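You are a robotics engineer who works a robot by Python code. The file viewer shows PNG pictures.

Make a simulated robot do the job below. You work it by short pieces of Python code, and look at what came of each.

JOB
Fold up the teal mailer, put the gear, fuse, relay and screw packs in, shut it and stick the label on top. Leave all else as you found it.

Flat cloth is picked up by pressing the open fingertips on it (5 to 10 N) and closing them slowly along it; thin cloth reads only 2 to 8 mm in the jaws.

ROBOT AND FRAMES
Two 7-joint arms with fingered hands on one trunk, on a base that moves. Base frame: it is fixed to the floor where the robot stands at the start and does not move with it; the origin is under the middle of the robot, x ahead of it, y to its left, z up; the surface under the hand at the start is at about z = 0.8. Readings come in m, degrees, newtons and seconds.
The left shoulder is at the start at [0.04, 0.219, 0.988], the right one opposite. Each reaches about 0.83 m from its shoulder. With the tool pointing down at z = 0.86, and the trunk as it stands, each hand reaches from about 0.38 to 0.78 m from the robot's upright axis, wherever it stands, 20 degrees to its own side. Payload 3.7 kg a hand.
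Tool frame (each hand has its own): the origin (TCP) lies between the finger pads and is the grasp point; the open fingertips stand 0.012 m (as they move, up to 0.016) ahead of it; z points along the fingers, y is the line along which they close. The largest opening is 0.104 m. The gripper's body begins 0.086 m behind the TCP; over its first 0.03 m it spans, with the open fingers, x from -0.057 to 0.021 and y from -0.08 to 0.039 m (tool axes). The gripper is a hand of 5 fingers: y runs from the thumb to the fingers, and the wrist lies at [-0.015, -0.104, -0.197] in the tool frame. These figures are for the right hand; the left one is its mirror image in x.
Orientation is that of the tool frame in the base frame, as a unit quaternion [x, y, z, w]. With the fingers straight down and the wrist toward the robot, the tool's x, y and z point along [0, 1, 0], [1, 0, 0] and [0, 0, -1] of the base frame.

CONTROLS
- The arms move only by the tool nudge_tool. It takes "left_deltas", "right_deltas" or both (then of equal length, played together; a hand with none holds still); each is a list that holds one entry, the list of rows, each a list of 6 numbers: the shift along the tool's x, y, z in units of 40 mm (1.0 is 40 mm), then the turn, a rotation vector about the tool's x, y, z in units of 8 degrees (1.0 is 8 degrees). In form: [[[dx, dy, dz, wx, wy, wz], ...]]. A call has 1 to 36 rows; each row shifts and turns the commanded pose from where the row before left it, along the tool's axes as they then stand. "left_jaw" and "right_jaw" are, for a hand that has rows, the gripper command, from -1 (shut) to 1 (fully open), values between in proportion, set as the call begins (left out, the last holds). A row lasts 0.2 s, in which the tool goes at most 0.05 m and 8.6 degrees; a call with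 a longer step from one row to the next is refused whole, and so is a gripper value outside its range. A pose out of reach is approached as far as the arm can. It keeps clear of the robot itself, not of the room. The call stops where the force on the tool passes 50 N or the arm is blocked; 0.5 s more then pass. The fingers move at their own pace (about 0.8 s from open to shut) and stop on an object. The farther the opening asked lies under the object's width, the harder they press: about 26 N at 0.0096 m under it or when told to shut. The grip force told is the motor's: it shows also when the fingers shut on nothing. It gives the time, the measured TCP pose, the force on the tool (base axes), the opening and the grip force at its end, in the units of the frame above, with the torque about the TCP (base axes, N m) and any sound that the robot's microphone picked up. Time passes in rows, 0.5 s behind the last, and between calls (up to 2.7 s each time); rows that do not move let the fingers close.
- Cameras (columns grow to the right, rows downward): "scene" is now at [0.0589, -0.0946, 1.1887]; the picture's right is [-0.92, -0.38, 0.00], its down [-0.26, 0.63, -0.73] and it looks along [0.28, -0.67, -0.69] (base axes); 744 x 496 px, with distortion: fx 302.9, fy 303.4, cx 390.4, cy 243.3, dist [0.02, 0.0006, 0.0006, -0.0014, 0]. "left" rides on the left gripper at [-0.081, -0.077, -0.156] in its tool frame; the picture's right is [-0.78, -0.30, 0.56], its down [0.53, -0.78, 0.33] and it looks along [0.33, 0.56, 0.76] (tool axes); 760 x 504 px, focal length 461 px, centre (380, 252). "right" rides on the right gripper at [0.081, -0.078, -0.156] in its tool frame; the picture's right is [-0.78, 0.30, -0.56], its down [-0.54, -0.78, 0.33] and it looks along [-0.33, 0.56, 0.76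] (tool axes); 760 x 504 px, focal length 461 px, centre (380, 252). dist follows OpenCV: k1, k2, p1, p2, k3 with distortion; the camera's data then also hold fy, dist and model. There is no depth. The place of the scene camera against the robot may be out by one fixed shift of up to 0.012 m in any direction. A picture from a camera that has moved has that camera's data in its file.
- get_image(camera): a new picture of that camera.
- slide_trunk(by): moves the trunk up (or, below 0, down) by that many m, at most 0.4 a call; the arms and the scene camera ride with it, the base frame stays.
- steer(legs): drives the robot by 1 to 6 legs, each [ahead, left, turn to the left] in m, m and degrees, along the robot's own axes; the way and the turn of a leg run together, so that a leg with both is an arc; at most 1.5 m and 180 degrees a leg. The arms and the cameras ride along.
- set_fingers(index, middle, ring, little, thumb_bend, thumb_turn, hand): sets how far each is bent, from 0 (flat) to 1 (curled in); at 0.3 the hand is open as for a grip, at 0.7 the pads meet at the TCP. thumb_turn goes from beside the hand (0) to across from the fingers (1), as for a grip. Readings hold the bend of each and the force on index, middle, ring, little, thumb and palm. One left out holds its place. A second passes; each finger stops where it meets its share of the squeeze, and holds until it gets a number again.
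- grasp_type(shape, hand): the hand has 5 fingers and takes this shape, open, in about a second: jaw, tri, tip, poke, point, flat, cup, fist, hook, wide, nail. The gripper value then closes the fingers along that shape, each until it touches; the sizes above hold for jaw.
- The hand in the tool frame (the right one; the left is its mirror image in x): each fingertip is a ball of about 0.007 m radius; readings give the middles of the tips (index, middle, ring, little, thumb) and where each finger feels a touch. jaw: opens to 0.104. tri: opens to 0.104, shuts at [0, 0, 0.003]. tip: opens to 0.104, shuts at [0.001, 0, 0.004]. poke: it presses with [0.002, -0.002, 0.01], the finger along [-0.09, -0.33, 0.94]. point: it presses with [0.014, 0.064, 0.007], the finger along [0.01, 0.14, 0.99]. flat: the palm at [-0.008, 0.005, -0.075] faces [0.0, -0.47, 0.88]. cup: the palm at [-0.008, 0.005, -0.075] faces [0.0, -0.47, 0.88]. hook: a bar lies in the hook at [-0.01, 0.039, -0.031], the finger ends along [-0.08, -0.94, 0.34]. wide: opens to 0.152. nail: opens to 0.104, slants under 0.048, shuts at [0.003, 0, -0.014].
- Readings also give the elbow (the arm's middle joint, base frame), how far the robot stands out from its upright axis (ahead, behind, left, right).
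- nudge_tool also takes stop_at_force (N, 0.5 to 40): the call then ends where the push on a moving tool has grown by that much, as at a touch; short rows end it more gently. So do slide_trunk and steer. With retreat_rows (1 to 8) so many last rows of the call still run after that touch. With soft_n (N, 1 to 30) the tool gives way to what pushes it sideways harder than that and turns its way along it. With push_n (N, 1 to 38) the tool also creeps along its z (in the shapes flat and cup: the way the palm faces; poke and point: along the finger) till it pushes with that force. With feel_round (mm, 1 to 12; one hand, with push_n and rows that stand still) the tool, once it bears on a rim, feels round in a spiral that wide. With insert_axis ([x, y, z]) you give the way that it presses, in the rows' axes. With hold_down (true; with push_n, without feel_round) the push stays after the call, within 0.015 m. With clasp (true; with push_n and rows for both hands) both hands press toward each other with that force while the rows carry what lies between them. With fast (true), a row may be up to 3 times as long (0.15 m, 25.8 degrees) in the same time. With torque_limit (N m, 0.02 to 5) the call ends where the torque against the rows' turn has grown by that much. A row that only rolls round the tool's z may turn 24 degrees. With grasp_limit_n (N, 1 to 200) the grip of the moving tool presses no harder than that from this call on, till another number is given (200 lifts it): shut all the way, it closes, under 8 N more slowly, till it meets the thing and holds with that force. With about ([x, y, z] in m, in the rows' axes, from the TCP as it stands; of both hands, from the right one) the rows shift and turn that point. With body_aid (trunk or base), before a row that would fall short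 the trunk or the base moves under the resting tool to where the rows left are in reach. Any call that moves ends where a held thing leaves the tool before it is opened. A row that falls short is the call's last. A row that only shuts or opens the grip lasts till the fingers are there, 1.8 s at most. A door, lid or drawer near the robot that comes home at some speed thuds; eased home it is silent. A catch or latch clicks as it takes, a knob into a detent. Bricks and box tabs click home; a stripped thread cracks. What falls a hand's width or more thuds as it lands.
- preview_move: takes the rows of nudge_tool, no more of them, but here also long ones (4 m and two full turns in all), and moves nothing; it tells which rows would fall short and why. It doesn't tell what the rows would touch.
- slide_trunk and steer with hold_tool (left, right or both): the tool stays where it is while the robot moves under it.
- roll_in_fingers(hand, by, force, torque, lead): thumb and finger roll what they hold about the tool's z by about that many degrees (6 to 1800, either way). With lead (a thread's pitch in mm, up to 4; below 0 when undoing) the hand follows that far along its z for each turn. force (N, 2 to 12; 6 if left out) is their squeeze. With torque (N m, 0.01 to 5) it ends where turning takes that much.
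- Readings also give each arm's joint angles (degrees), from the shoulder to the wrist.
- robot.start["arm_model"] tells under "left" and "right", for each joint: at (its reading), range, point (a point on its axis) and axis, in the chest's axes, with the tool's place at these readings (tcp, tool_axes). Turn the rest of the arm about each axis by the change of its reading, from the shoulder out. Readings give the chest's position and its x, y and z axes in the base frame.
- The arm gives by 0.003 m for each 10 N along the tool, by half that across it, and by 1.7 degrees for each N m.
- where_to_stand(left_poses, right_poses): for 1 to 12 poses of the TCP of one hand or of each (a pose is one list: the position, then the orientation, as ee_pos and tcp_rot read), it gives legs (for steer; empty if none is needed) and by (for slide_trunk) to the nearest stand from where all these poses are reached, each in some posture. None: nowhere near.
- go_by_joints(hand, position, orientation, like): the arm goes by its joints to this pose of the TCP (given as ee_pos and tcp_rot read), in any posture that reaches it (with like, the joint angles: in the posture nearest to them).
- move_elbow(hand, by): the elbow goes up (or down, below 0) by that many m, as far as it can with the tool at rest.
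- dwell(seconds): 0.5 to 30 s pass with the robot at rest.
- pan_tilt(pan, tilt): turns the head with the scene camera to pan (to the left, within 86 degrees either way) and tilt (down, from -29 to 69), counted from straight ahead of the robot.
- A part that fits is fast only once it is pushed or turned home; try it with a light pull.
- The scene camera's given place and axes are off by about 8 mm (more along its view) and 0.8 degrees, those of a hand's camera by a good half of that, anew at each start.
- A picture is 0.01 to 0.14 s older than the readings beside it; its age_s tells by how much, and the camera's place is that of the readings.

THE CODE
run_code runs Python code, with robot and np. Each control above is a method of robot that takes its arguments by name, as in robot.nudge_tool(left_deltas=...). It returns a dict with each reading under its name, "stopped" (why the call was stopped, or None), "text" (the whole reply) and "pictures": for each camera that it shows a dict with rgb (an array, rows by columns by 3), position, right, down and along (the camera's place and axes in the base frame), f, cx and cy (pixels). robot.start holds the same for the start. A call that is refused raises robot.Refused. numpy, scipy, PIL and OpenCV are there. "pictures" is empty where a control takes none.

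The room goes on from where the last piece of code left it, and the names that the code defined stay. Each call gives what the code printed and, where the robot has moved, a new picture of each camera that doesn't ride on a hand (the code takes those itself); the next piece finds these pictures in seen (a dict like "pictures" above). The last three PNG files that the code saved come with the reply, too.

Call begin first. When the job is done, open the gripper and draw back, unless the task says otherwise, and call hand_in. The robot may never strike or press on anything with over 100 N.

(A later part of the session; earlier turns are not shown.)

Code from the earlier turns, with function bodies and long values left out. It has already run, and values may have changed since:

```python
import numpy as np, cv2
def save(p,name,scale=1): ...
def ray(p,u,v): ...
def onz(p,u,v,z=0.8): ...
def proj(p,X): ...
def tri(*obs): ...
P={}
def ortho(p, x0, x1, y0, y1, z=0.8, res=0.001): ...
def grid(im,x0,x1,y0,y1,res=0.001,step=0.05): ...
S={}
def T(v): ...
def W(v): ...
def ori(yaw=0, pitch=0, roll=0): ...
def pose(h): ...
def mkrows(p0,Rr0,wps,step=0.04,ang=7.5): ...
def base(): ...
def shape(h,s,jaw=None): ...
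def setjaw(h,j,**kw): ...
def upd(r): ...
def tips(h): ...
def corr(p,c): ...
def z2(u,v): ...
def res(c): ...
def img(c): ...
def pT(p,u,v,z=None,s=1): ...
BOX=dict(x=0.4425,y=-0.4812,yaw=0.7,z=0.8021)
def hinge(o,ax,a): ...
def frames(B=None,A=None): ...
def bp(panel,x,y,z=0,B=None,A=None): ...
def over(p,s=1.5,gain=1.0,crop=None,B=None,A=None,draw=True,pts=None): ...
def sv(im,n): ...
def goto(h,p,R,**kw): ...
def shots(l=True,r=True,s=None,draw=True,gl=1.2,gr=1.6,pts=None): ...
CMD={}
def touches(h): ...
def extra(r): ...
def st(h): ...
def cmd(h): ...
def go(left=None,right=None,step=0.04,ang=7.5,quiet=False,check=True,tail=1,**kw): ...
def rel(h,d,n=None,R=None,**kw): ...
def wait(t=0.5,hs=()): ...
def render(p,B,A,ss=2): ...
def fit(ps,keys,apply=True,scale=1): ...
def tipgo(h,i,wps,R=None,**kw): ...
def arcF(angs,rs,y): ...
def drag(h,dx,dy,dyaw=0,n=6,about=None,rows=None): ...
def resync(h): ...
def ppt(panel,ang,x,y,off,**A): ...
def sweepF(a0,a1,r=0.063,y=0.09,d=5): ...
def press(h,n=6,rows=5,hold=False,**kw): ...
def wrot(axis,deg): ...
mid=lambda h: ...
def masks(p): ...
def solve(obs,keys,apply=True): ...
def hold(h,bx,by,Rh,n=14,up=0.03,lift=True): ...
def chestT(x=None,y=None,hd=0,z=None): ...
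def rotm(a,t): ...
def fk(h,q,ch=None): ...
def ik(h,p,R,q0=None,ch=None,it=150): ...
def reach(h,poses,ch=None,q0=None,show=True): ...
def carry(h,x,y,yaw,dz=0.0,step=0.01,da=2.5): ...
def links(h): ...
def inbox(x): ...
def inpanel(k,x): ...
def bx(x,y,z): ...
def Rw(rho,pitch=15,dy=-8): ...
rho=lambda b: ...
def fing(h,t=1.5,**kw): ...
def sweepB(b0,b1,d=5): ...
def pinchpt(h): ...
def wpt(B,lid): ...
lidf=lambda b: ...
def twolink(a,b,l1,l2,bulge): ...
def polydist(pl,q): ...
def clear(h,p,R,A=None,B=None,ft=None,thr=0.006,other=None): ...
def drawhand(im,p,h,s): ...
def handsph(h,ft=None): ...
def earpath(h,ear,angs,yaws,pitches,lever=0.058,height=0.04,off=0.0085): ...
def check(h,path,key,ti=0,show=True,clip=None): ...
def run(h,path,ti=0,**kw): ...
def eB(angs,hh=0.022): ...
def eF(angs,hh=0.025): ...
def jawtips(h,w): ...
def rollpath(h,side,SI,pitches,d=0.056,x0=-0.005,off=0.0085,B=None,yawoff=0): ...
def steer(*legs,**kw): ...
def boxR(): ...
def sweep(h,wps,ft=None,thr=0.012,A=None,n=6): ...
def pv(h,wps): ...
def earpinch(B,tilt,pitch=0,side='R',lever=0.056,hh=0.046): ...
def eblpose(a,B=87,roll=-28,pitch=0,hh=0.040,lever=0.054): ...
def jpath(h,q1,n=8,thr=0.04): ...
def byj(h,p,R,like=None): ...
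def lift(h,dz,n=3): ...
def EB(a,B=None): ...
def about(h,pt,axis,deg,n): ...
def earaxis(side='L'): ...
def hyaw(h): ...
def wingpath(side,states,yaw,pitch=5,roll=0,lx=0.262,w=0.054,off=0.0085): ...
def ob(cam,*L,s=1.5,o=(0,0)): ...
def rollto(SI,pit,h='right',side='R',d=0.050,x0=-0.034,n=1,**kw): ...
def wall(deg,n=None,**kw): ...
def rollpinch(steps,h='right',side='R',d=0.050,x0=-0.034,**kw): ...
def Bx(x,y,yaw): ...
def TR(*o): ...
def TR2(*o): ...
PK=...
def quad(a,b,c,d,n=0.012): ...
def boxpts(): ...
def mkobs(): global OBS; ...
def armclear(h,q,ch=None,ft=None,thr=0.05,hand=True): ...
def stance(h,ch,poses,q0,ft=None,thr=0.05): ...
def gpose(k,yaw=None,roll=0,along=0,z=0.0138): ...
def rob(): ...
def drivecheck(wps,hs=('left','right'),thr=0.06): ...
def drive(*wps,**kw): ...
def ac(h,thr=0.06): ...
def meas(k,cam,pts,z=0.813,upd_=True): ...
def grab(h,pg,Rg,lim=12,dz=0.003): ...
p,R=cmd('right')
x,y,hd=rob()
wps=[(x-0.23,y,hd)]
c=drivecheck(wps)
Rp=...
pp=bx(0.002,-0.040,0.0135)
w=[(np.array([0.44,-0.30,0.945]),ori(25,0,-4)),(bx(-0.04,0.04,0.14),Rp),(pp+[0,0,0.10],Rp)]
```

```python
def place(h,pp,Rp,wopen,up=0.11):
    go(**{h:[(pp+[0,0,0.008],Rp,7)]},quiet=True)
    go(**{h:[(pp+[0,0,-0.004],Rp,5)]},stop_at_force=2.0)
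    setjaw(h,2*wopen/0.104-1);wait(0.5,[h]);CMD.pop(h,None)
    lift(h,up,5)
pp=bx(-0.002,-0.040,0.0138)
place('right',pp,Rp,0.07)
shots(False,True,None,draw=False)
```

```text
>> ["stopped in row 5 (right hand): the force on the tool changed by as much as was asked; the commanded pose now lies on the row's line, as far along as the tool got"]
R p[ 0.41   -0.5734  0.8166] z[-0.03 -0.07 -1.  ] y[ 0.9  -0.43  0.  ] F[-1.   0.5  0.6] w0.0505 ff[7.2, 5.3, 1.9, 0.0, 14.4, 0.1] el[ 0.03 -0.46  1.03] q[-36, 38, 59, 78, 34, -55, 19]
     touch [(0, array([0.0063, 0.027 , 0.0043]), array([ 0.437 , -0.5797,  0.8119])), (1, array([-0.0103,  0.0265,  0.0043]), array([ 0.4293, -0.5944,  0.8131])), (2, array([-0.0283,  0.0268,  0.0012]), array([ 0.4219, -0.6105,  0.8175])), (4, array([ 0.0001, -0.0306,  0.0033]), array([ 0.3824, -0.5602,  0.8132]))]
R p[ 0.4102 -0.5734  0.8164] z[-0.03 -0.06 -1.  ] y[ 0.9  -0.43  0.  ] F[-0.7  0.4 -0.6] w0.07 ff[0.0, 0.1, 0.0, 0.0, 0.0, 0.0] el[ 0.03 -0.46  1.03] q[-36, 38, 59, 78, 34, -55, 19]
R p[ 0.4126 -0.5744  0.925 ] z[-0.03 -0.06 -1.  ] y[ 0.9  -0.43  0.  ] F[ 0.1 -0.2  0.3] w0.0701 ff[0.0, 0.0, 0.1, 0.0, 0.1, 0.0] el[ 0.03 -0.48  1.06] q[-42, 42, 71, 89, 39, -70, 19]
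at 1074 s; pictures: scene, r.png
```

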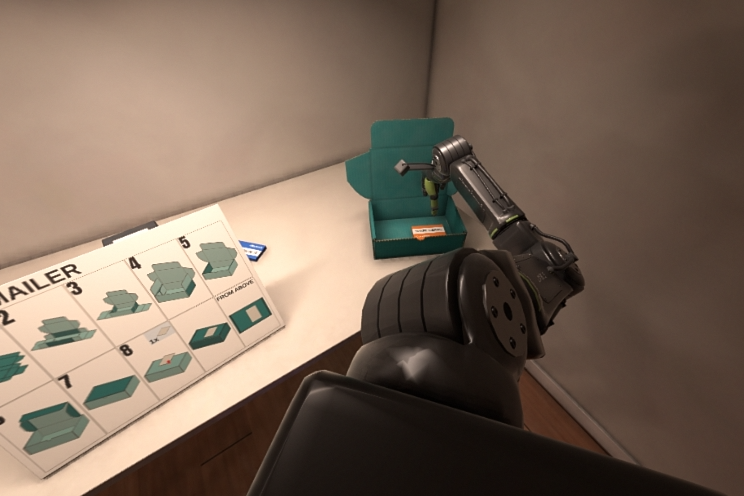

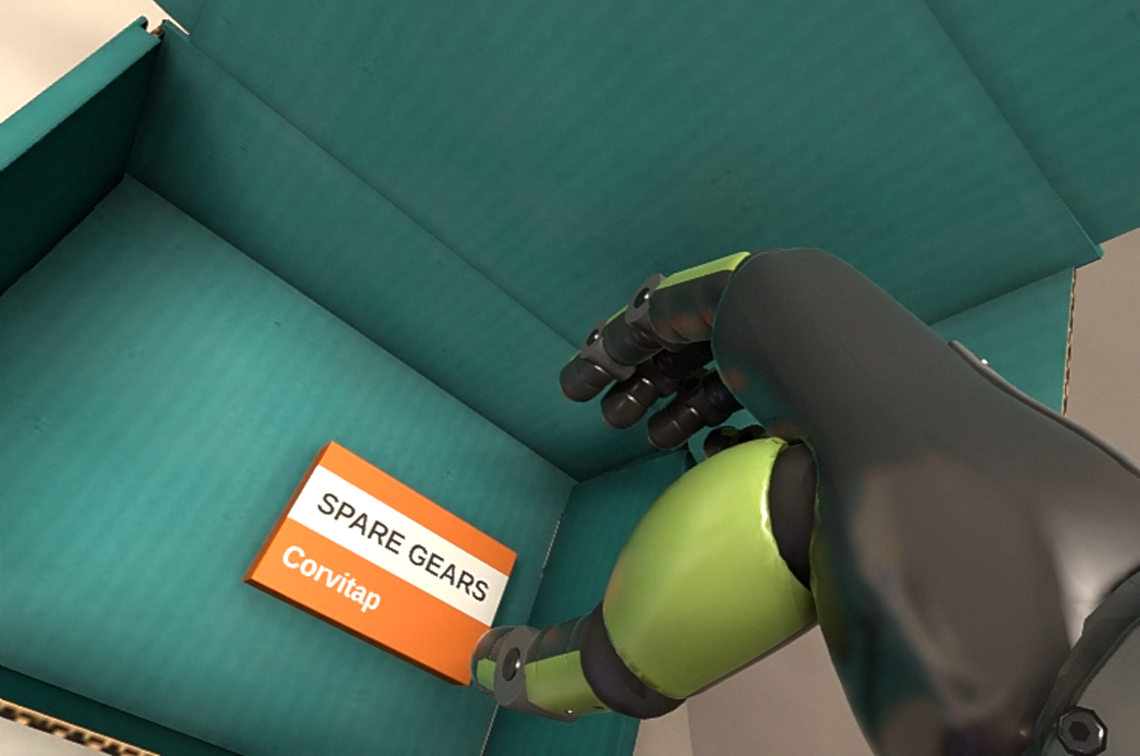

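```python
X=np.array([pT(P['r'],u,v,0.8175,1.5) for u,v in [(336,442),(517,553),(252,580)]]);print([inbox(x) for x in X])
solve(ob('r',(127,174,'base',0.080,0.1165),(578,482,'base',0.080,-0.1165),(1102,256,'lid',0.32,-0.1135),(191,35,'lid',0.161,0.1135)),['x','y','yaw']);mkobs()
print([inbox(x) for x in X])
PK['yellow']['c']=[0.7675,-0.0252]
pg,Rg=gpose('yellow',79,-4,along=0.004,z=0.0125)
for yy in (-0.085,-0.13):
    print(yy);stance('right',chestT(0.04,yy,42,1.232),[(np.array([0.76,-0.2,0.95]),ori(70,0,-4)),(pg+[0,0,0.1],Rg),(pg,Rg)],[19,69,-4,61,88,-64,-49],jawtips('right',0.088),thr=0.07)
```

```text
[array([0.0224, 0.0013, 0.0154]), array([ 0.0215, -0.0919,  0.0154]), array([-0.0353,  0.0028,  0.0154])]
{'x': 0.4284, 'y': -0.537, 'yaw': -25.8} res [ 0.8 -0.3 -5.2 -1.8  2.5 -0.6  0.3  1.8]
[array([0.0252, 0.0002, 0.0154]), array([ 0.0249, -0.093 ,  0.0154]), array([-0.0325,  0.0013,  0.0154])]
-0.085
  err0.000 [ 17  68  -4  70  91 -68 -51] sh [ 0.21 -0.22  1.23] el [ 0.45 -0.4   1.13] wr [ 0.73 -0.3   1.15] {}
  err0.000 [ 45  47 -23  58  75 -69 -50] sh [ 0.21 -0.22  1.23] el [ 0.49 -0.27  1.09] wr [ 0.74 -0.13  1.11] {'hand/disp': 53}
  err0.000 [ 42  40 -23  43  76 -59 -64] sh [ 0.21 -0.22  1.23] el [ 0.48 -0.24  1.06] wr [ 0.74 -0.13  1.01] {'hand/disp': 35}
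-0.13
  err0.000 [ 25  65 -10  71  85 -68 -45] sh [ 0.21 -0.27  1.23] el [ 0.46 -0.43  1.12] wr [ 0.73 -0.3   1.15] {'fore/box': 56, 'elbow/box': 48, 'upper/box': 63}
  err0.000 [ 50  41 -26  54  71 -68 -49] sh [ 0.21 -0.27  1.23] el [ 0.5  -0.28  1.09] wr [ 0.74 -0.13  1.11] {'hand/disp': 53}
  err0.000 [ 48  34 -26  37  73 -58 -63] sh [ 0.21 -0.27  1.23] el [ 0.48 -0.25  1.07] wr [ 0.74 -0.13  1.01] {'hand/disp': 35}
at 1074 s; pictures: none, as the robot has not moved
```

```python
w=[(bx(-0.04,0.04,0.14),Rp),(np.array([0.44,-0.30,0.945]),ori(25,0,-4)),(np.array([0.56,-0.22,0.96]),ori(62,0,-4))]
print(pv('right',w),sweep('right',w,thr=0.02))
go(right=w,right_jaw=2*0.09/0.104-1);ac('right');links('right')
wps=[(0.04,-0.09,42)];c=drivecheck(wps);print(c)
if not c or min(c.values())>20:
    drive(*wps);upd(robot.pan_tilt(pan=-40,tilt=45))
    w=[(pg+[0,-0.02,0.12],Rg)];print(pv('right',w+[(pg,Rg)]))
    go(right=w);ac('right',0.08);links('right')
    shots(False,True,None,draw=False,gr=1.2,pts=[pg])
```

```text
every row is in reach {}
R p[ 0.5594 -0.2219  0.9573] err[-0.6 -1.9 -2.7] z[ 0.06 -0.03 -1.  ] y[ 0.47  0.88 -0.  ] F[-0.2 -0.8 -0.6] w0.09 ff[0.0, 0.0, 0.1, 0.1, 0.0, 0.1] el[ 0.23 -0.4   1.14] q[23, 70, -8, 64, 90, -66, -47]
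   arm right {}
    right elbow [ 0.231 -0.398  1.138] wrist [ 0.511 -0.314  1.158]
{'r:hand/wall': 54}
base [ 0.0403 -0.0913] 41.7 chest z 1.2314 [0.541, 0.29, 0.563, 0.696]
every row is in reach
R p[ 0.7637 -0.0452  0.9355] err[ 0.1 -0.8  2.5] z[ 0.07 -0.01 -1.  ] y[0.18 0.98 0.  ] F[ 0.  -0.1 -0.6] w0.09 ff[0.0, 0.0, 0.1, 0.0, 0.1, 0.0] el[ 0.49 -0.3   1.1 ] q[45, 50, -23, 63, 76, -72, -48]
   arm right {}
    right elbow [ 0.494 -0.297  1.096] wrist [ 0.743 -0.148  1.136]
at 1083 s; pictures: scene, r.png
```

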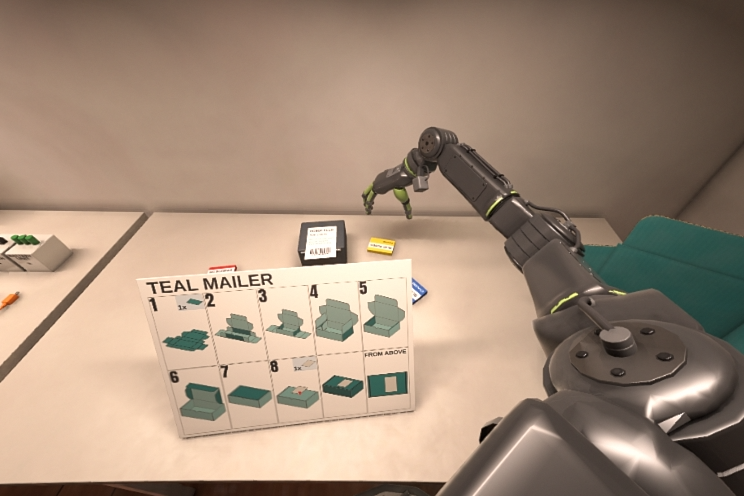

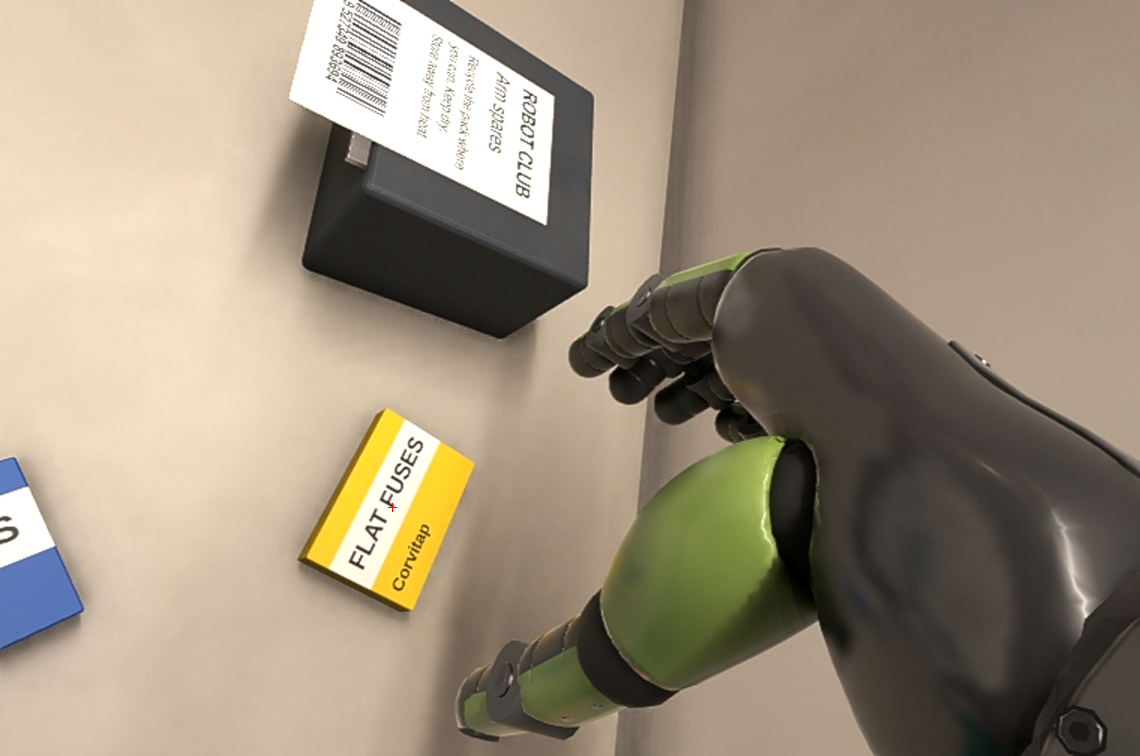

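```python
P['rl']=P['r']
for a,b in zip([(411,611),(474,463),(389,408),(304,557)],[(352,272),(300,199),(245,219),(298,296)]): print(TR(('r',*a),('r2',*b)))
print('label B',TR(('rl',546,225),('r2',201,64),('l2',741,319)),'C',TR(('rl',290,98),('r2',67,148),('l2',867,401)),'A',TR(('rl',555,97),('l2',682,400)))
meas('yellow','r',[(389,408),(474,463),(411,611),(304,557)],z=0.812)
pg,Rg=gpose('yellow',PK['yellow']['a']+90,-2,along=0.003,z=0.0125)
go(right=[(pg+[0,0,0.03],Rg,4)]);ac('right')
go(right=[(pg+[0,0,-0.002],Rg,7)],stop_at_force=2.5)
```

```text
(array([ 0.7823, -0.0637,  0.8165]), array([0.6, 0.6]))
(array([0.792 , 0.0038, 0.8215]), array([0.5, 0.5]))
(array([0.7491, 0.0153, 0.8133]), array([1.1, 1.1]))
(array([ 0.7363, -0.0531,  0.8092]), array([0.1, 0.1]))
label B (array([0.7709, 0.0971, 0.8784]), array([0.3, 0.6, 0.4])) C (array([0.6602, 0.0826, 0.8761]), array([0.6, 0.9, 0.5])) A (array([0.7607, 0.1734, 0.8769]), array([0.7, 0.7]))
yellow [ 0.7669 -0.0227  0.812 ] [0.0479 0.0717 0.0498 0.072 ] [ 0.4  0.7  0.7 -0.8]
R p[ 0.7639 -0.0209  0.8452] err[-0.1  1.2  2.2] z[ 0.03 -0.01 -1.  ] y[0.19 0.98 0.  ] F[-0.7  0.5  1.6] w0.09 ff[0.0, 0.0, 0.1, 0.0, 0.0, 0.0] el[ 0.49 -0.25  1.07] q[45, 41, -24, 47, 75, -64, -59]
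   arm right {'hand/disp': 30}
R p[ 0.7628 -0.0229  0.8123] err[-1.1 -0.7  1.3] z[ 0.03 -0.01 -1.  ] y[0.19 0.98 0.  ] F[0.7 0.3 0. ] w0.09 ff[0.0, 0.1, 0.0, 0.0, 0.1, 0.0] el[ 0.48 -0.24  1.06] q[44, 38, -24, 41, 76, -61, -64]
at 1087 s; pictures: scene
```

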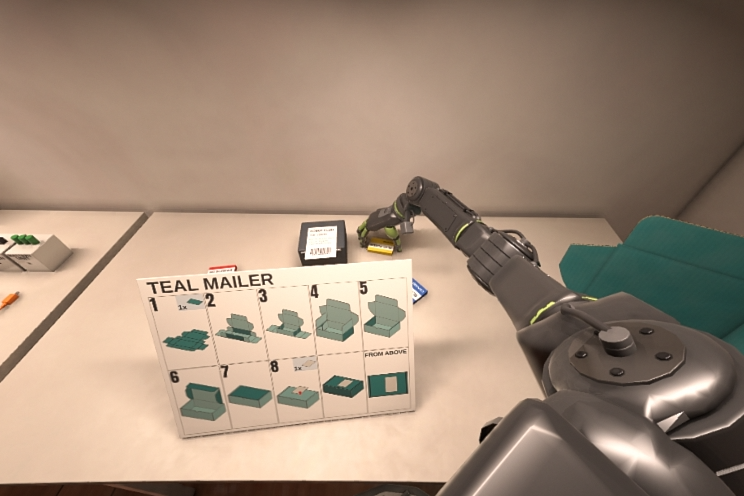

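```python
setjaw('right',-1,grasp_limit_n=13);wait(0.6,['right'])
p,R=cmd('right');go(right=[(p+[0,0,0.022],R,4)],quiet=True);P['a']=img('right')
wait(3,['right']);P['b']=img('right')
sv(np.hstack([over(P[k],s=1.5,draw=False,crop=(220,520,190,480)) for k in 'ab']),'a.png')
```

```text
R p[ 0.7628 -0.0223  0.813 ] err[-1.1 -0.2  2. ] z[ 0.03 -0.01 -1.  ] y[0.19 0.98 0.  ] F[0.4 0.2 0.7] w0.0661 ff[7.7, 4.1, 1.7, 0.0, 12.5, 0.1] el[ 0.48 -0.24  1.06] q[44, 38, -23, 41, 76, -61, -64]
     touch [(0, array([0.0059, 0.0359, 0.0046]), array([0.7638, 0.014 , 0.8082])), (1, array([-0.0103,  0.0351,  0.0036]), array([0.7796, 0.0102, 0.8098])), (2, array([-0.0273,  0.035 ,  0.0008]), array([0.7961, 0.007 , 0.8132])), (4, array([ 0.0002, -0.0364,  0.0026]), array([ 0.756 , -0.0581,  0.8104]))]
R p[ 0.7634 -0.0229  0.8338] err[-0.5 -0.8  0.8] z[ 0.03 -0.01 -1.  ] y[0.19 0.98 0.  ] F[-0.1 -0.1 -0.4] w0.0661 ff[7.1, 4.0, 1.9, 0.0, 12.8, 0.0] el[ 0.49 -0.25  1.07] q[44, 40, -23, 45, 75, -63, -60]
     touch [(0, array([0.0057, 0.0351, 0.0045]), array([0.7645, 0.0126, 0.8291])), (1, array([-0.011 ,  0.0353,  0.0033]), array([0.7809, 0.0097, 0.8309])), (2, array([-0.0279,  0.0353,  0.0013]), array([0.7974, 0.0066, 0.8335])), (4, array([-0.0004, -0.0366,  0.0031]), array([ 0.7571, -0.059 ,  0.8307]))]
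at 1093 s; pictures: scene, a.png
```

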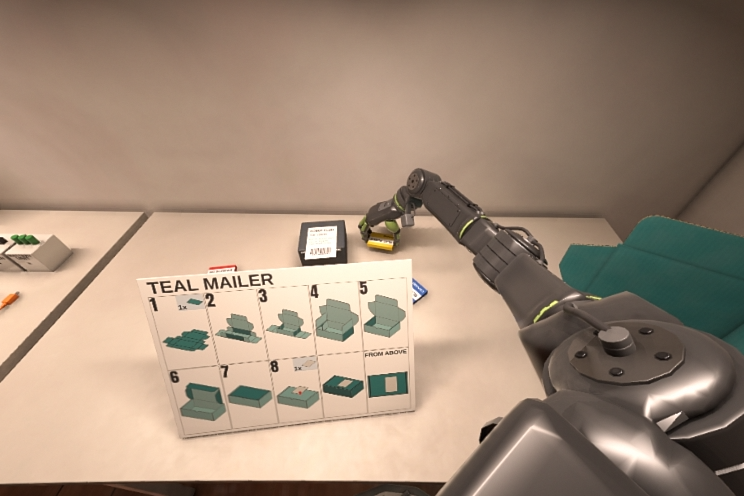

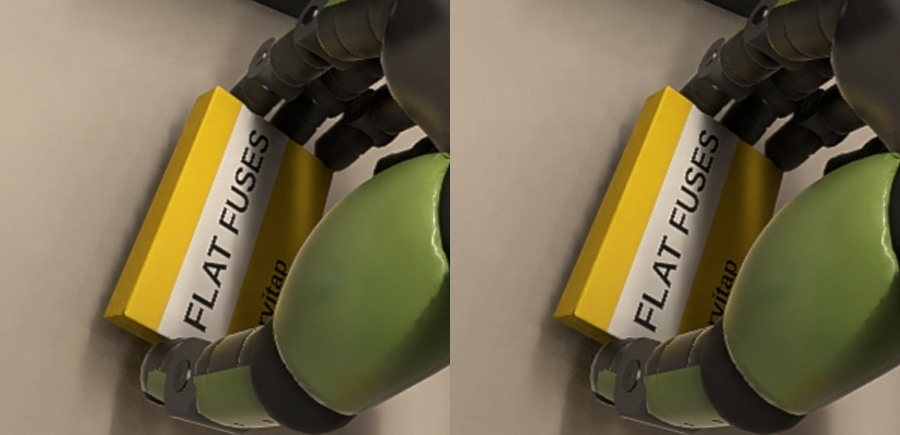

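```python
def tobox(yawR,pp,Rp,zc=0.95):
    x,y,hd=rob();wps=[(x-0.23,y,hd)];c=drivecheck(wps);print(c)
    assert not c or min(c.values())>15
    drive(*wps)
    w=[(np.array([0.44,-0.30,zc]),ori(25,0,yawR)),(bx(-0.04,0.04,zc-0.805),Rp),(pp+[0,0,0.09],Rp)]
    print(pv('right',w+[(pp,Rp)]),sweep('right',w+[(pp,Rp)],thr=0.015))
    go(right=w,step=0.025,ang=5);ac('right')
    upd(robot.pan_tilt(pan=-75,tilt=45))
p,R=cmd('right')
go(right=[(p+[0,-0.02,0.11],R),(np.array([0.78,-0.22,0.955]),ori(62,0,-2))],step=0.025,ang=5);ac('right')
Rp=ori(BOX['yaw'],0,-2);pp=bx(-0.002,-0.043,0.028)
tobox(-2,pp,Rp)
shots(False,True,None,pts=[pp])
```

```text
R p[ 0.7827 -0.2216  0.9572] err[ 2.7 -1.6  2.2] z[ 0.03 -0.02 -1.  ] y[ 0.47  0.88 -0.  ] F[-0.7  0.1 -0.2] w0.0661 ff[7.3, 3.7, 1.5, 0.0, 12.4, 0.0] el[ 0.46 -0.4   1.13] q[24, 69, -7, 65, 89, -68, -45]
     touch [(0, array([0.0048, 0.0351, 0.005 ]), array([ 0.7951, -0.1884,  0.9519])), (1, array([-0.0109,  0.0342,  0.0027]), array([ 0.8085, -0.1965,  0.9547])), (2, array([-0.0268,  0.0344,  0.0019]), array([ 0.8226, -0.2038,  0.956 ])), (4, array([-0.0001, -0.0375,  0.0028]), array([ 0.7653, -0.2548,  0.9546]))]
   arm right {}
{}
base [-0.1904 -0.0903] 41.6 chest z 1.2297 [0.539, 0.292, 0.564, 0.69]
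every row is in reach {}
R p[ 0.4086 -0.572   0.9197] err[ 0.8  2.8 -0.4] z[-0.02 -0.03 -1.  ] y[ 0.9  -0.43 -0.  ] F[-0.3 -0.4 -0.2] w0.0663 ff[6.6, 3.7, 1.6, 0.0, 12.2, 0.0] el[ 0.02 -0.49  1.06] q[-42, 42, 70, 90, 41, -70, 21]
     touch [(0, array([0.0057, 0.0351, 0.004 ]), array([ 0.4427, -0.5822,  0.9154])), (1, array([-0.0102,  0.035 ,  0.0048]), array([ 0.4357, -0.5965,  0.9152])), (2, array([-0.0287,  0.0346,  0.0011]), array([ 0.4274, -0.6129,  0.9197])), (4, array([-0.0007, -0.0368,  0.0032]), array([ 0.3751, -0.5569,  0.9166]))]
   arm right {'hand/box': 28}
at 1106 s; pictures: scene, r.png
```

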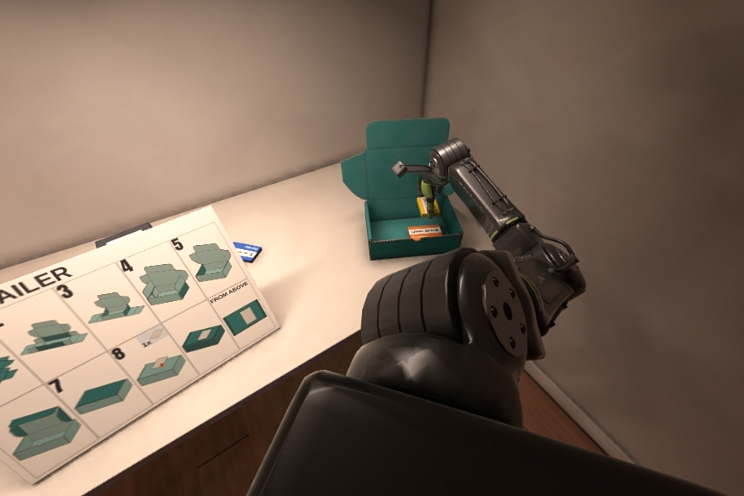

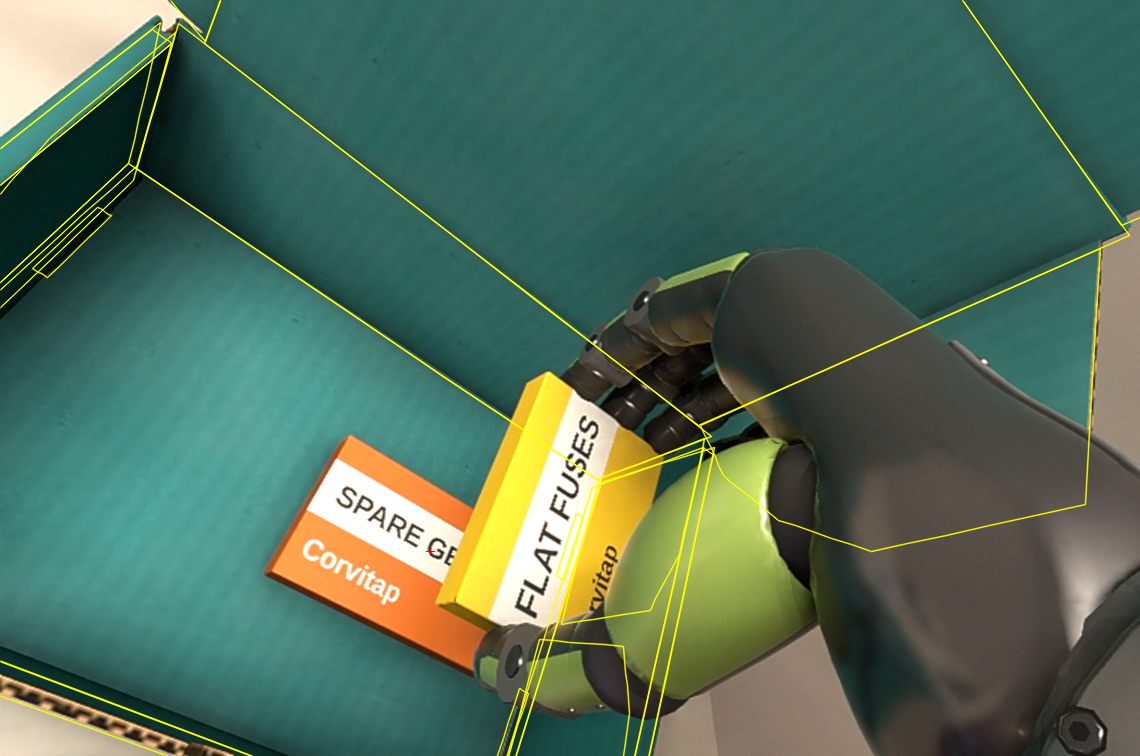

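```python
place('right',pp,Rp,0.084,up=0.10)
shots(False,True,None,draw=False)
for yw in (133.5,120):
  pg,Rg=gpose('blue',yw,-2,along=0.003,z=0.0115)
  for ch in (chestT(0.04,-0.09,42,1.232),chestT(0.04,-0.09,55,1.232)):
    print(yw,ch[0]);stance('right',ch,[(np.array([0.74,-0.2,0.95]),ori(85,0,-2)),(pg+[0,0,0.1],Rg),(pg,Rg)],[19,69,-4,61,88,-64,-49],jawtips('right',0.075),thr=0.07)
```

```text
>> ["stopped in row 6 (right hand): the force on the tool changed by as much as was asked; the commanded pose now lies on the row's line, as far along as the tool got"]
R p[ 0.4063 -0.5731  0.8281] z[-0.02 -0.03 -1.  ] y[ 0.9  -0.43  0.  ] F[-1.2  0.   0.7] w0.0665 ff[6.7, 4.0, 1.9, 0.1, 12.7, 0.0] el[ 0.02 -0.47  1.03] q[-36, 38, 60, 81, 36, -57, 19]
     touch [(0, array([0.0063, 0.0348, 0.0046]), array([ 0.4404, -0.5826,  0.8233])), (1, array([-0.0113,  0.0345,  0.0044]), array([ 0.4325, -0.5983,  0.8241])), (2, array([-0.0275,  0.0347,  0.0008]), array([ 0.4257, -0.6129,  0.8284])), (4, array([-0.0003, -0.0371,  0.0027]), array([ 0.3727, -0.5574,  0.8254]))]
R p[ 0.4079 -0.5734  0.8274] z[-0.02 -0.03 -1.  ] y[ 0.9  -0.43 -0.  ] F[-0.4  0.1 -0.7] w0.0845 ff[0.0, 0.0, 0.0, 0.0, 0.0, 0.0] el[ 0.02 -0.47  1.03] q[-36, 38, 60, 81, 36, -57, 19]
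R p[ 0.409  -0.5742  0.9288] z[-0.02 -0.03 -1.  ] y[ 0.9  -0.43 -0.  ] F[ 0.7 -0.1  0.4] w0.0845 ff[0.0, 0.1, 0.1, 0.1, 0.1, 0.0] el[ 0.03 -0.49  1.06] q[-42, 42, 72, 90, 41, -72, 20]
133.5 [ 0.04  -0.09   1.232]
  err0.000 [ 24  66  -7  64  95 -79 -66] sh [ 0.21 -0.23  1.23] el [ 0.46 -0.39  1.12] wr [ 0.74 -0.3   1.15] {'elbow/box': 69}
  err0.000 [ 30  56 -18  76  95 -96 -90] sh [ 0.21 -0.23  1.23] el [ 0.47 -0.35  1.09] wr [ 0.7  -0.17  1.11] {'hand/card': 63}
  err0.000 [  27   49  -22   64   90  -88 -101] sh [ 0.21 -0.23  1.23] el [ 0.46 -0.33  1.05] wr [ 0.7  -0.17  1.01] {'hand/card': 46}
133.5 [ 0.04  -0.09   1.232]
  err0.000 [-29  66  45  71  99 -78 -67] sh [ 0.24 -0.18  1.23] el [ 0.46 -0.39  1.13] wr [ 0.74 -0.3   1.15] {}
  err0.000 [-17  71  16  85 109 -85 -92] sh [ 0.24 -0.18  1.23] el [ 0.48 -0.36  1.13] wr [ 0.7  -0.17  1.11] {'hand/card': 63}
  err0.000 [  -6   63   -1   74  103  -79 -102] sh [ 0.24 -0.18  1.23] el [ 0.47 -0.34  1.09] wr [ 0.7  -0.17  1.01] {'hand/card': 46}
120 [ 0.04  -0.09   1.232]
  err0.000 [ 24  66  -7  64  95 -79 -66] sh [ 0.21 -0.23  1.23] el [ 0.46 -0.39  1.12] wr [ 0.74 -0.3   1.15] {'elbow/box': 69}
  err0.000 [ 22  59 -14  82  96 -86 -77] sh [ 0.21 -0.23  1.23] el [ 0.45 -0.37  1.09] wr [ 0.68 -0.19  1.11] {}
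  err0.000 [ 19  52 -17  71  91 -79 -89] sh [ 0.21 -0.23  1.23] el [ 0.44 -0.35  1.05] wr [ 0.68 -0.19  1.01] {'hand/card': 55}
120 [ 0.04  -0.09   1.232]
  err0.000 [-29  66  45  71  99 -78 -67] sh [ 0.24 -0.18  1.23] el [ 0.46 -0.39  1.13] wr [ 0.74 -0.3   1.15] {}
  err0.000 [-25  66  27  90 104 -80 -79] sh [ 0.24 -0.18  1.23] el [ 0.46 -0.38  1.11] wr [ 0.68 -0.19  1.11] {}
  err0.000 [-15  60  10  79 101 -72 -90] sh [ 0.24 -0.18  1.23] el [ 0.45 -0.36  1.08] wr [ 0.68 -0.19  1.01] {'hand/card': 55}
at 1113 s; pictures: scene, r.png
```

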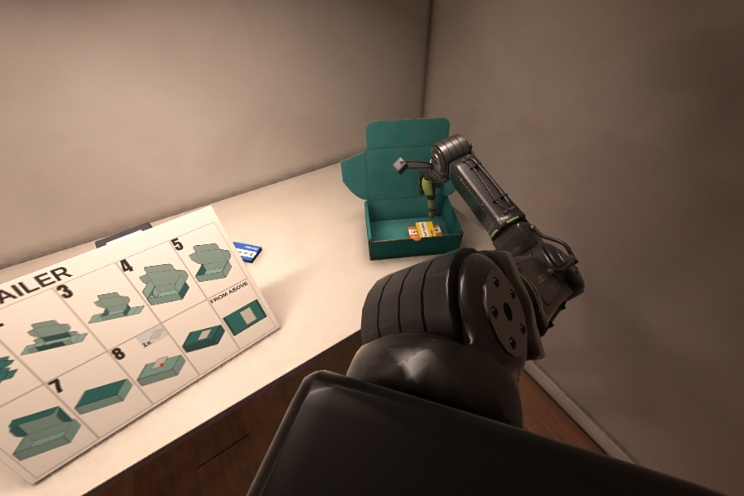

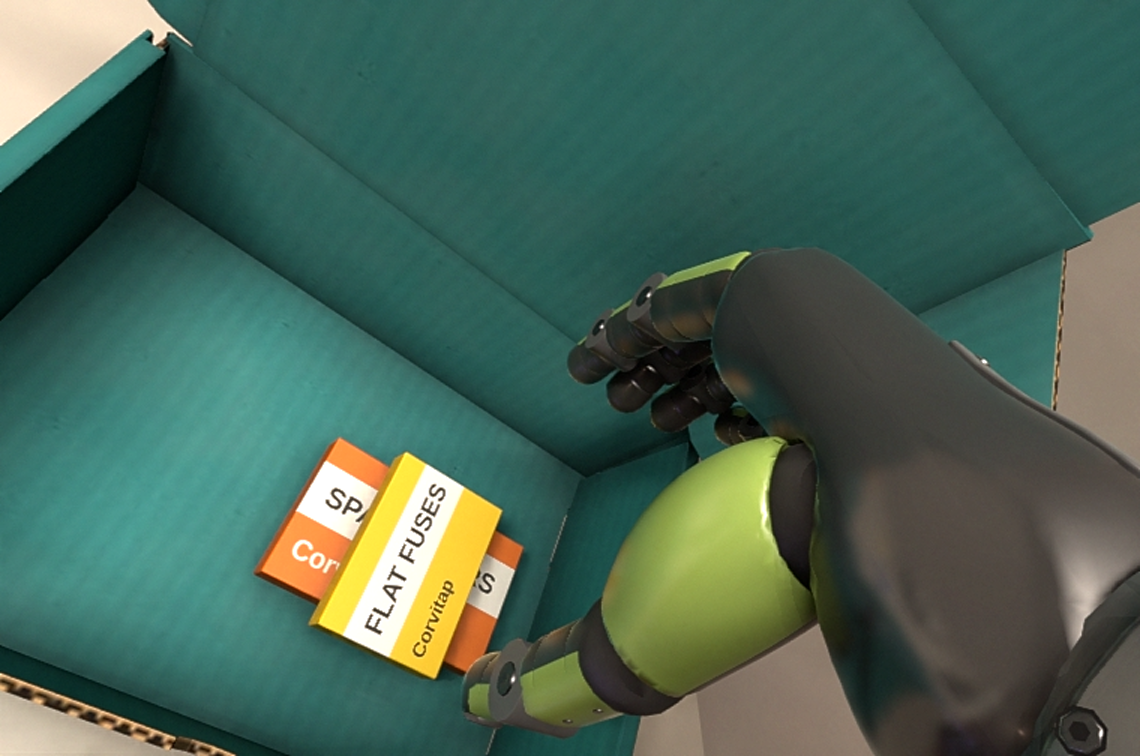

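```python
w=[(bx(-0.04,0.04,0.14),Rp),(np.array([0.44,-0.30,0.945]),ori(25,0,-4)),(np.array([0.55,-0.22,0.96]),ori(62,0,-4))]
print(pv('right',w),sweep('right',w,thr=0.02))
go(right=w,right_jaw=2*0.076/0.104-1);ac('right')
wps=[(0.03,-0.085,42)];c=drivecheck(wps);print(c)
assert not c or min(c.values())>20
drive(*wps);upd(robot.pan_tilt(pan=-40,tilt=45))
pg,Rg=gpose('blue',133.5,-2,along=0.003,z=0.0115)
w=[(np.array([0.71,-0.16,0.95]),ori(100,0,-2)),(pg+[0.015,-0.015,0.11],Rg)];print(pv('right',w+[(pg,Rg)]))
go(right=w[:1]);ac('right',0.08);go(right=w[1:]);ac('right',0.08);links('right')
shots(False,True,None,draw=False,gr=1.2,pts=[pg])
```

```text
every row is in reach {}
R p[ 0.5486 -0.2184  0.9623] err[-1.4  1.6  2.3] z[ 0.06 -0.03 -1.  ] y[ 0.47  0.88 -0.  ] F[-0.2 -0.2 -0.1] w0.0768 ff[0.1, 0.0, 0.0, 0.0, 0.1, 0.1] el[ 0.23 -0.41  1.14] q[20, 71, -7, 69, 89, -65, -43]
   arm right {}
{}
base [ 0.0299 -0.0848] 41.8 chest z 1.2309 [0.541, 0.29, 0.563, 0.678]
every row is in reach
R p[ 0.709  -0.1601  0.9483] err[-1.  -0.1 -1.7] z[ 0.04  0.   -1.  ] y[-0.18  0.98 -0.  ] F[0.7 0.2 0.1] w0.0768 ff[0.0, 0.0, 0.1, 0.0, 0.0, 0.1] el[ 0.46 -0.37  1.11] q[30, 64, -13, 66, 96, -86, -74]
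   arm right {}
R p[ 0.6374 -0.1152  0.9212] err[-1.1  1.7 -0.8] z[ 0.02  0.02 -1.  ] y[-0.69  0.72 -0.  ] F[-0.1 -0.9 -0.1] w0.0768 ff[0.0, 0.0, 0.0, 0.1, 0.0, 0.1] el[ 0.47 -0.34  1.1 ] q[33, 58, -19, 71, 96, -99, -94]
   arm right {'hand/card': 73}
    right elbow [ 0.465 -0.34   1.096] wrist [ 0.713 -0.185  1.121]
at 1125 s; pictures: scene, r.png
```

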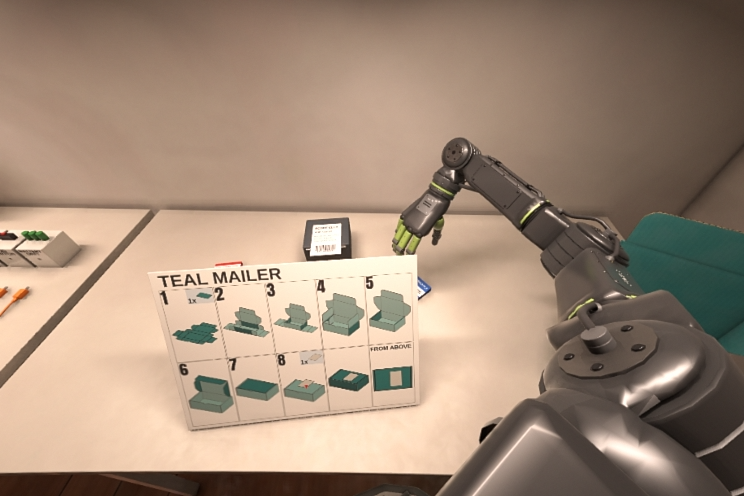

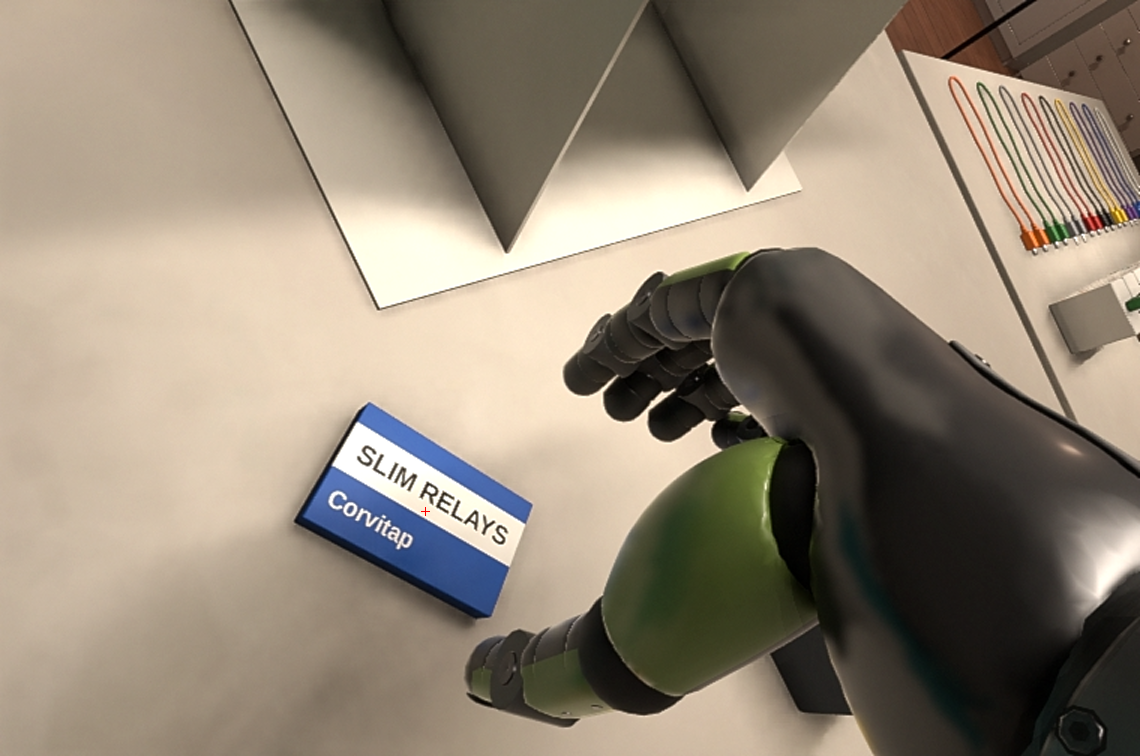

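```python
P['rc']=P['r']
print('ribs',pT(P['r'],508,252,0.802,1.5),pT(P['r'],749,191,0.802,1.5),'foot',pT(P['r'],379,308,0.802,1.5),pT(P['r'],802,190,0.802,1.5))
meas('blue','r',[(371,403),(533,505),(491,617),(302,521)],z=0.813)
pg,Rg=gpose('blue',PK['blue']['a']+180,-2,along=0.003,z=0.0115)
go(right=[(pg+[0,0,0.03],Rg,4)]);ac('right')
go(right=[(pg,Rg,7)],stop_at_force=2.5)
setjaw('right',-1,grasp_limit_n=13);wait(0.6,['right'])
resync('right');p,R=cmd('right');go(right=[(p+[0,0,0.022],R,4)],quiet=True);P['a']=img('right')
wait(3,['right']);P['b']=img('right')
sv(np.hstack([over(P[k],s=1.5,draw=False,crop=(220,520,190,480)) for k in 'ab']),'a.png')
```

```text
ribs [ 0.5086 -0.0039  0.802 ] [0.4747 0.2484 0.802 ] foot [ 0.5303 -0.0869  0.802 ] [0.4745 0.3296 0.802 ]
blue [ 0.6242 -0.1001  0.813 ] [0.0865 0.0529 0.0867 0.0546] [-0.3 -0.3  0.9 -0.6]
R p[ 0.6211 -0.1021  0.8408] err[-0.9  0.1 -1.2] z[ 0.02  0.02 -1.  ] y[-0.69  0.72 -0.  ] F[0.3 0.1 0.4] w0.0768 ff[0.0, 0.1, 0.0, 0.0, 0.0, 0.0] el[ 0.45 -0.33  1.06] q[28, 52, -21, 67, 92, -91, -99]
   arm right {'hand/card': 47}
   >> ["stopped in row 8 (right hand): the force on the tool changed by as much as was asked; the commanded pose now lies on the row's line, as far along as the tool got"]
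R p[ 0.6208 -0.101   0.8115] z[ 0.02  0.02 -1.  ] y[-0.69  0.72  0.  ] F[-0.7 -0.4  0.3] w0.0765 ff[0.1, 1.1, 0.1, 0.0, 0.0, 0.0] el[ 0.45 -0.32  1.05] q[28, 50, -22, 62, 90, -89, -103]
     touch [(1, array([-0.0073,  0.045 ,  0.0123]), array([ 0.5953, -0.0631,  0.7995]))]
R p[ 0.6207 -0.1028  0.8117] z[ 0.02  0.02 -1.  ] y[-0.69  0.72 -0.  ] F[-0.3  0.2  2.5] w0.0486 ff[9.1, 2.6, 2.4, 0.0, 11.5, 0.1] el[ 0.45 -0.32  1.06] q[28, 50, -22, 63, 90, -90, -103]
     touch [(0, array([0.007 , 0.0269, 0.0056]), array([ 0.5972, -0.088 ,  0.8059])), (1, array([-0.0109,  0.026 ,  0.003 ]), array([ 0.6107, -0.0764,  0.809 ])), (2, array([-0.0284,  0.0249,  0.0001]), array([ 0.6241, -0.0651,  0.8124])), (4, array([ 0.0006, -0.0288,  0.0027]), array([ 0.6402, -0.124 ,  0.809 ]))]
R p[ 0.6215 -0.1024  0.8328] err[ 0.5 -0.6 -2.6] z[ 0.02  0.02 -1.  ] y[-0.69  0.72 -0.  ] F[ 0.5 -0.3 -1.9] w0.0478 ff[7.5, 2.8, 2.2, 0.1, 12.5, 0.0] el[ 0.45 -0.33  1.06] q[28, 52, -21, 66, 92, -91, -100]
     touch [(0, array([0.0064, 0.0247, 0.0039]), array([ 0.6   , -0.0889,  0.8287])), (1, array([-0.0109,  0.0243,  0.0037]), array([ 0.6128, -0.0772,  0.8294])), (2, array([-0.0269,  0.0237, -0.0001]), array([ 0.6247, -0.0667,  0.8337])), (4, array([-0.0001, -0.0295,  0.0032]), array([ 0.642 , -0.1236,  0.8297]))]
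at 1135 s; pictures: scene, a.png
```

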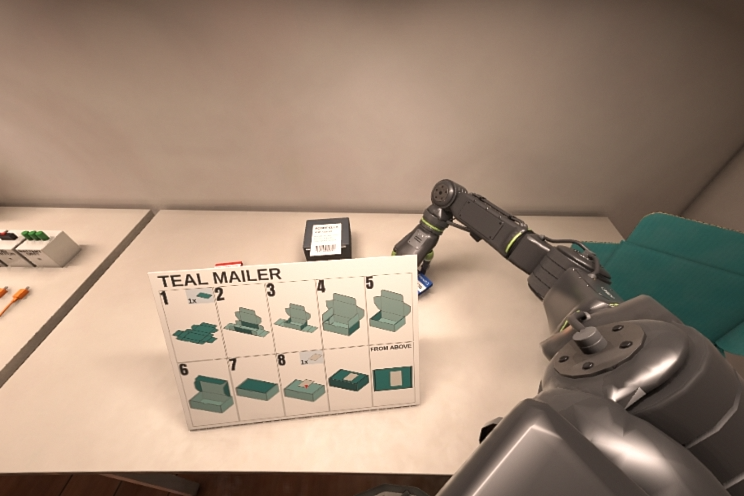

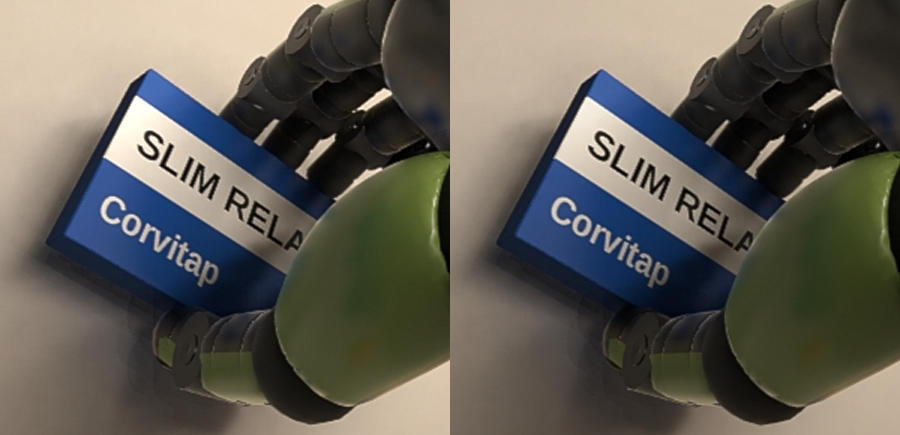

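```python
p,R=cmd('right')
go(right=[(p+[0.015,-0.015,0.09],R),(np.array([0.71,-0.16,0.95]),ori(100,0,-2)),(np.array([0.775,-0.22,0.955]),ori(62,0,-2))],step=0.025,ang=5);ac('right')
Rp=ori(BOX['yaw'],0,-2);pp=bx(0.0,0.053,0.0125)
tobox(-2,pp,Rp)
shots(False,True,None,pts=[pp])
```

```text
R p[ 0.7764 -0.2207  0.9543] err[ 1.4 -0.7 -0.7] z[ 0.03 -0.01 -1.  ] y[0.47 0.88 0.  ] F[ 0.1  0.5 -0.3] w0.0476 ff[7.4, 3.2, 2.2, 0.0, 12.7, 0.0] el[ 0.45 -0.4   1.13] q[23, 69, -6, 63, 89, -68, -47]
     touch [(0, array([0.006 , 0.0254, 0.0032]), array([ 0.7831, -0.1955,  0.951 ])), (1, array([-0.0109,  0.0253,  0.0034]), array([ 0.798 , -0.2035,  0.9513])), (2, array([-0.0276,  0.0249,  0.0007]), array([ 0.8125, -0.2116,  0.9545])), (4, array([-0.0014, -0.0291,  0.0031]), array([ 0.7641, -0.2471,  0.9512]))]
   arm right {}
{}
base [-0.2027 -0.081 ] 41.8 chest z 1.2298 [0.531, 0.292, 0.564, 0.7]
every row is in reach {'f2/base': (4, 3), 'th/base': (2, 3), 'f0/base': (0, 3), 'f1/base': (1, 3), 'table:f0': (2, 3)}
R p[ 0.4506 -0.4888  0.9033] err[-0.9  0.5 -1.3] z[-0.02 -0.03 -1.  ] y[ 0.9  -0.44 -0.  ] F[ 0.4  0.3 -0.2] w0.0478 ff[7.4, 2.6, 1.8, 0.1, 12.0, 0.1] el[ 0.07 -0.47  1.06] q[-33, 48, 56, 89, 33, -71, 33]
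     touch [(0, array([0.0052, 0.0247, 0.0041]), array([ 0.475 , -0.495 ,  0.8989])), (1, array([-0.0116,  0.0247,  0.0037]), array([ 0.4677, -0.5101,  0.9   ])), (2, array([-0.0278,  0.0244,  0.0011]), array([ 0.4604, -0.5245,  0.9032])), (4, array([ 0.0007, -0.0287,  0.0027]), array([ 0.425 , -0.4757,  0.9007]))]
   arm right {'hand/box': 31}
at 1148 s; pictures: scene, r.png
```

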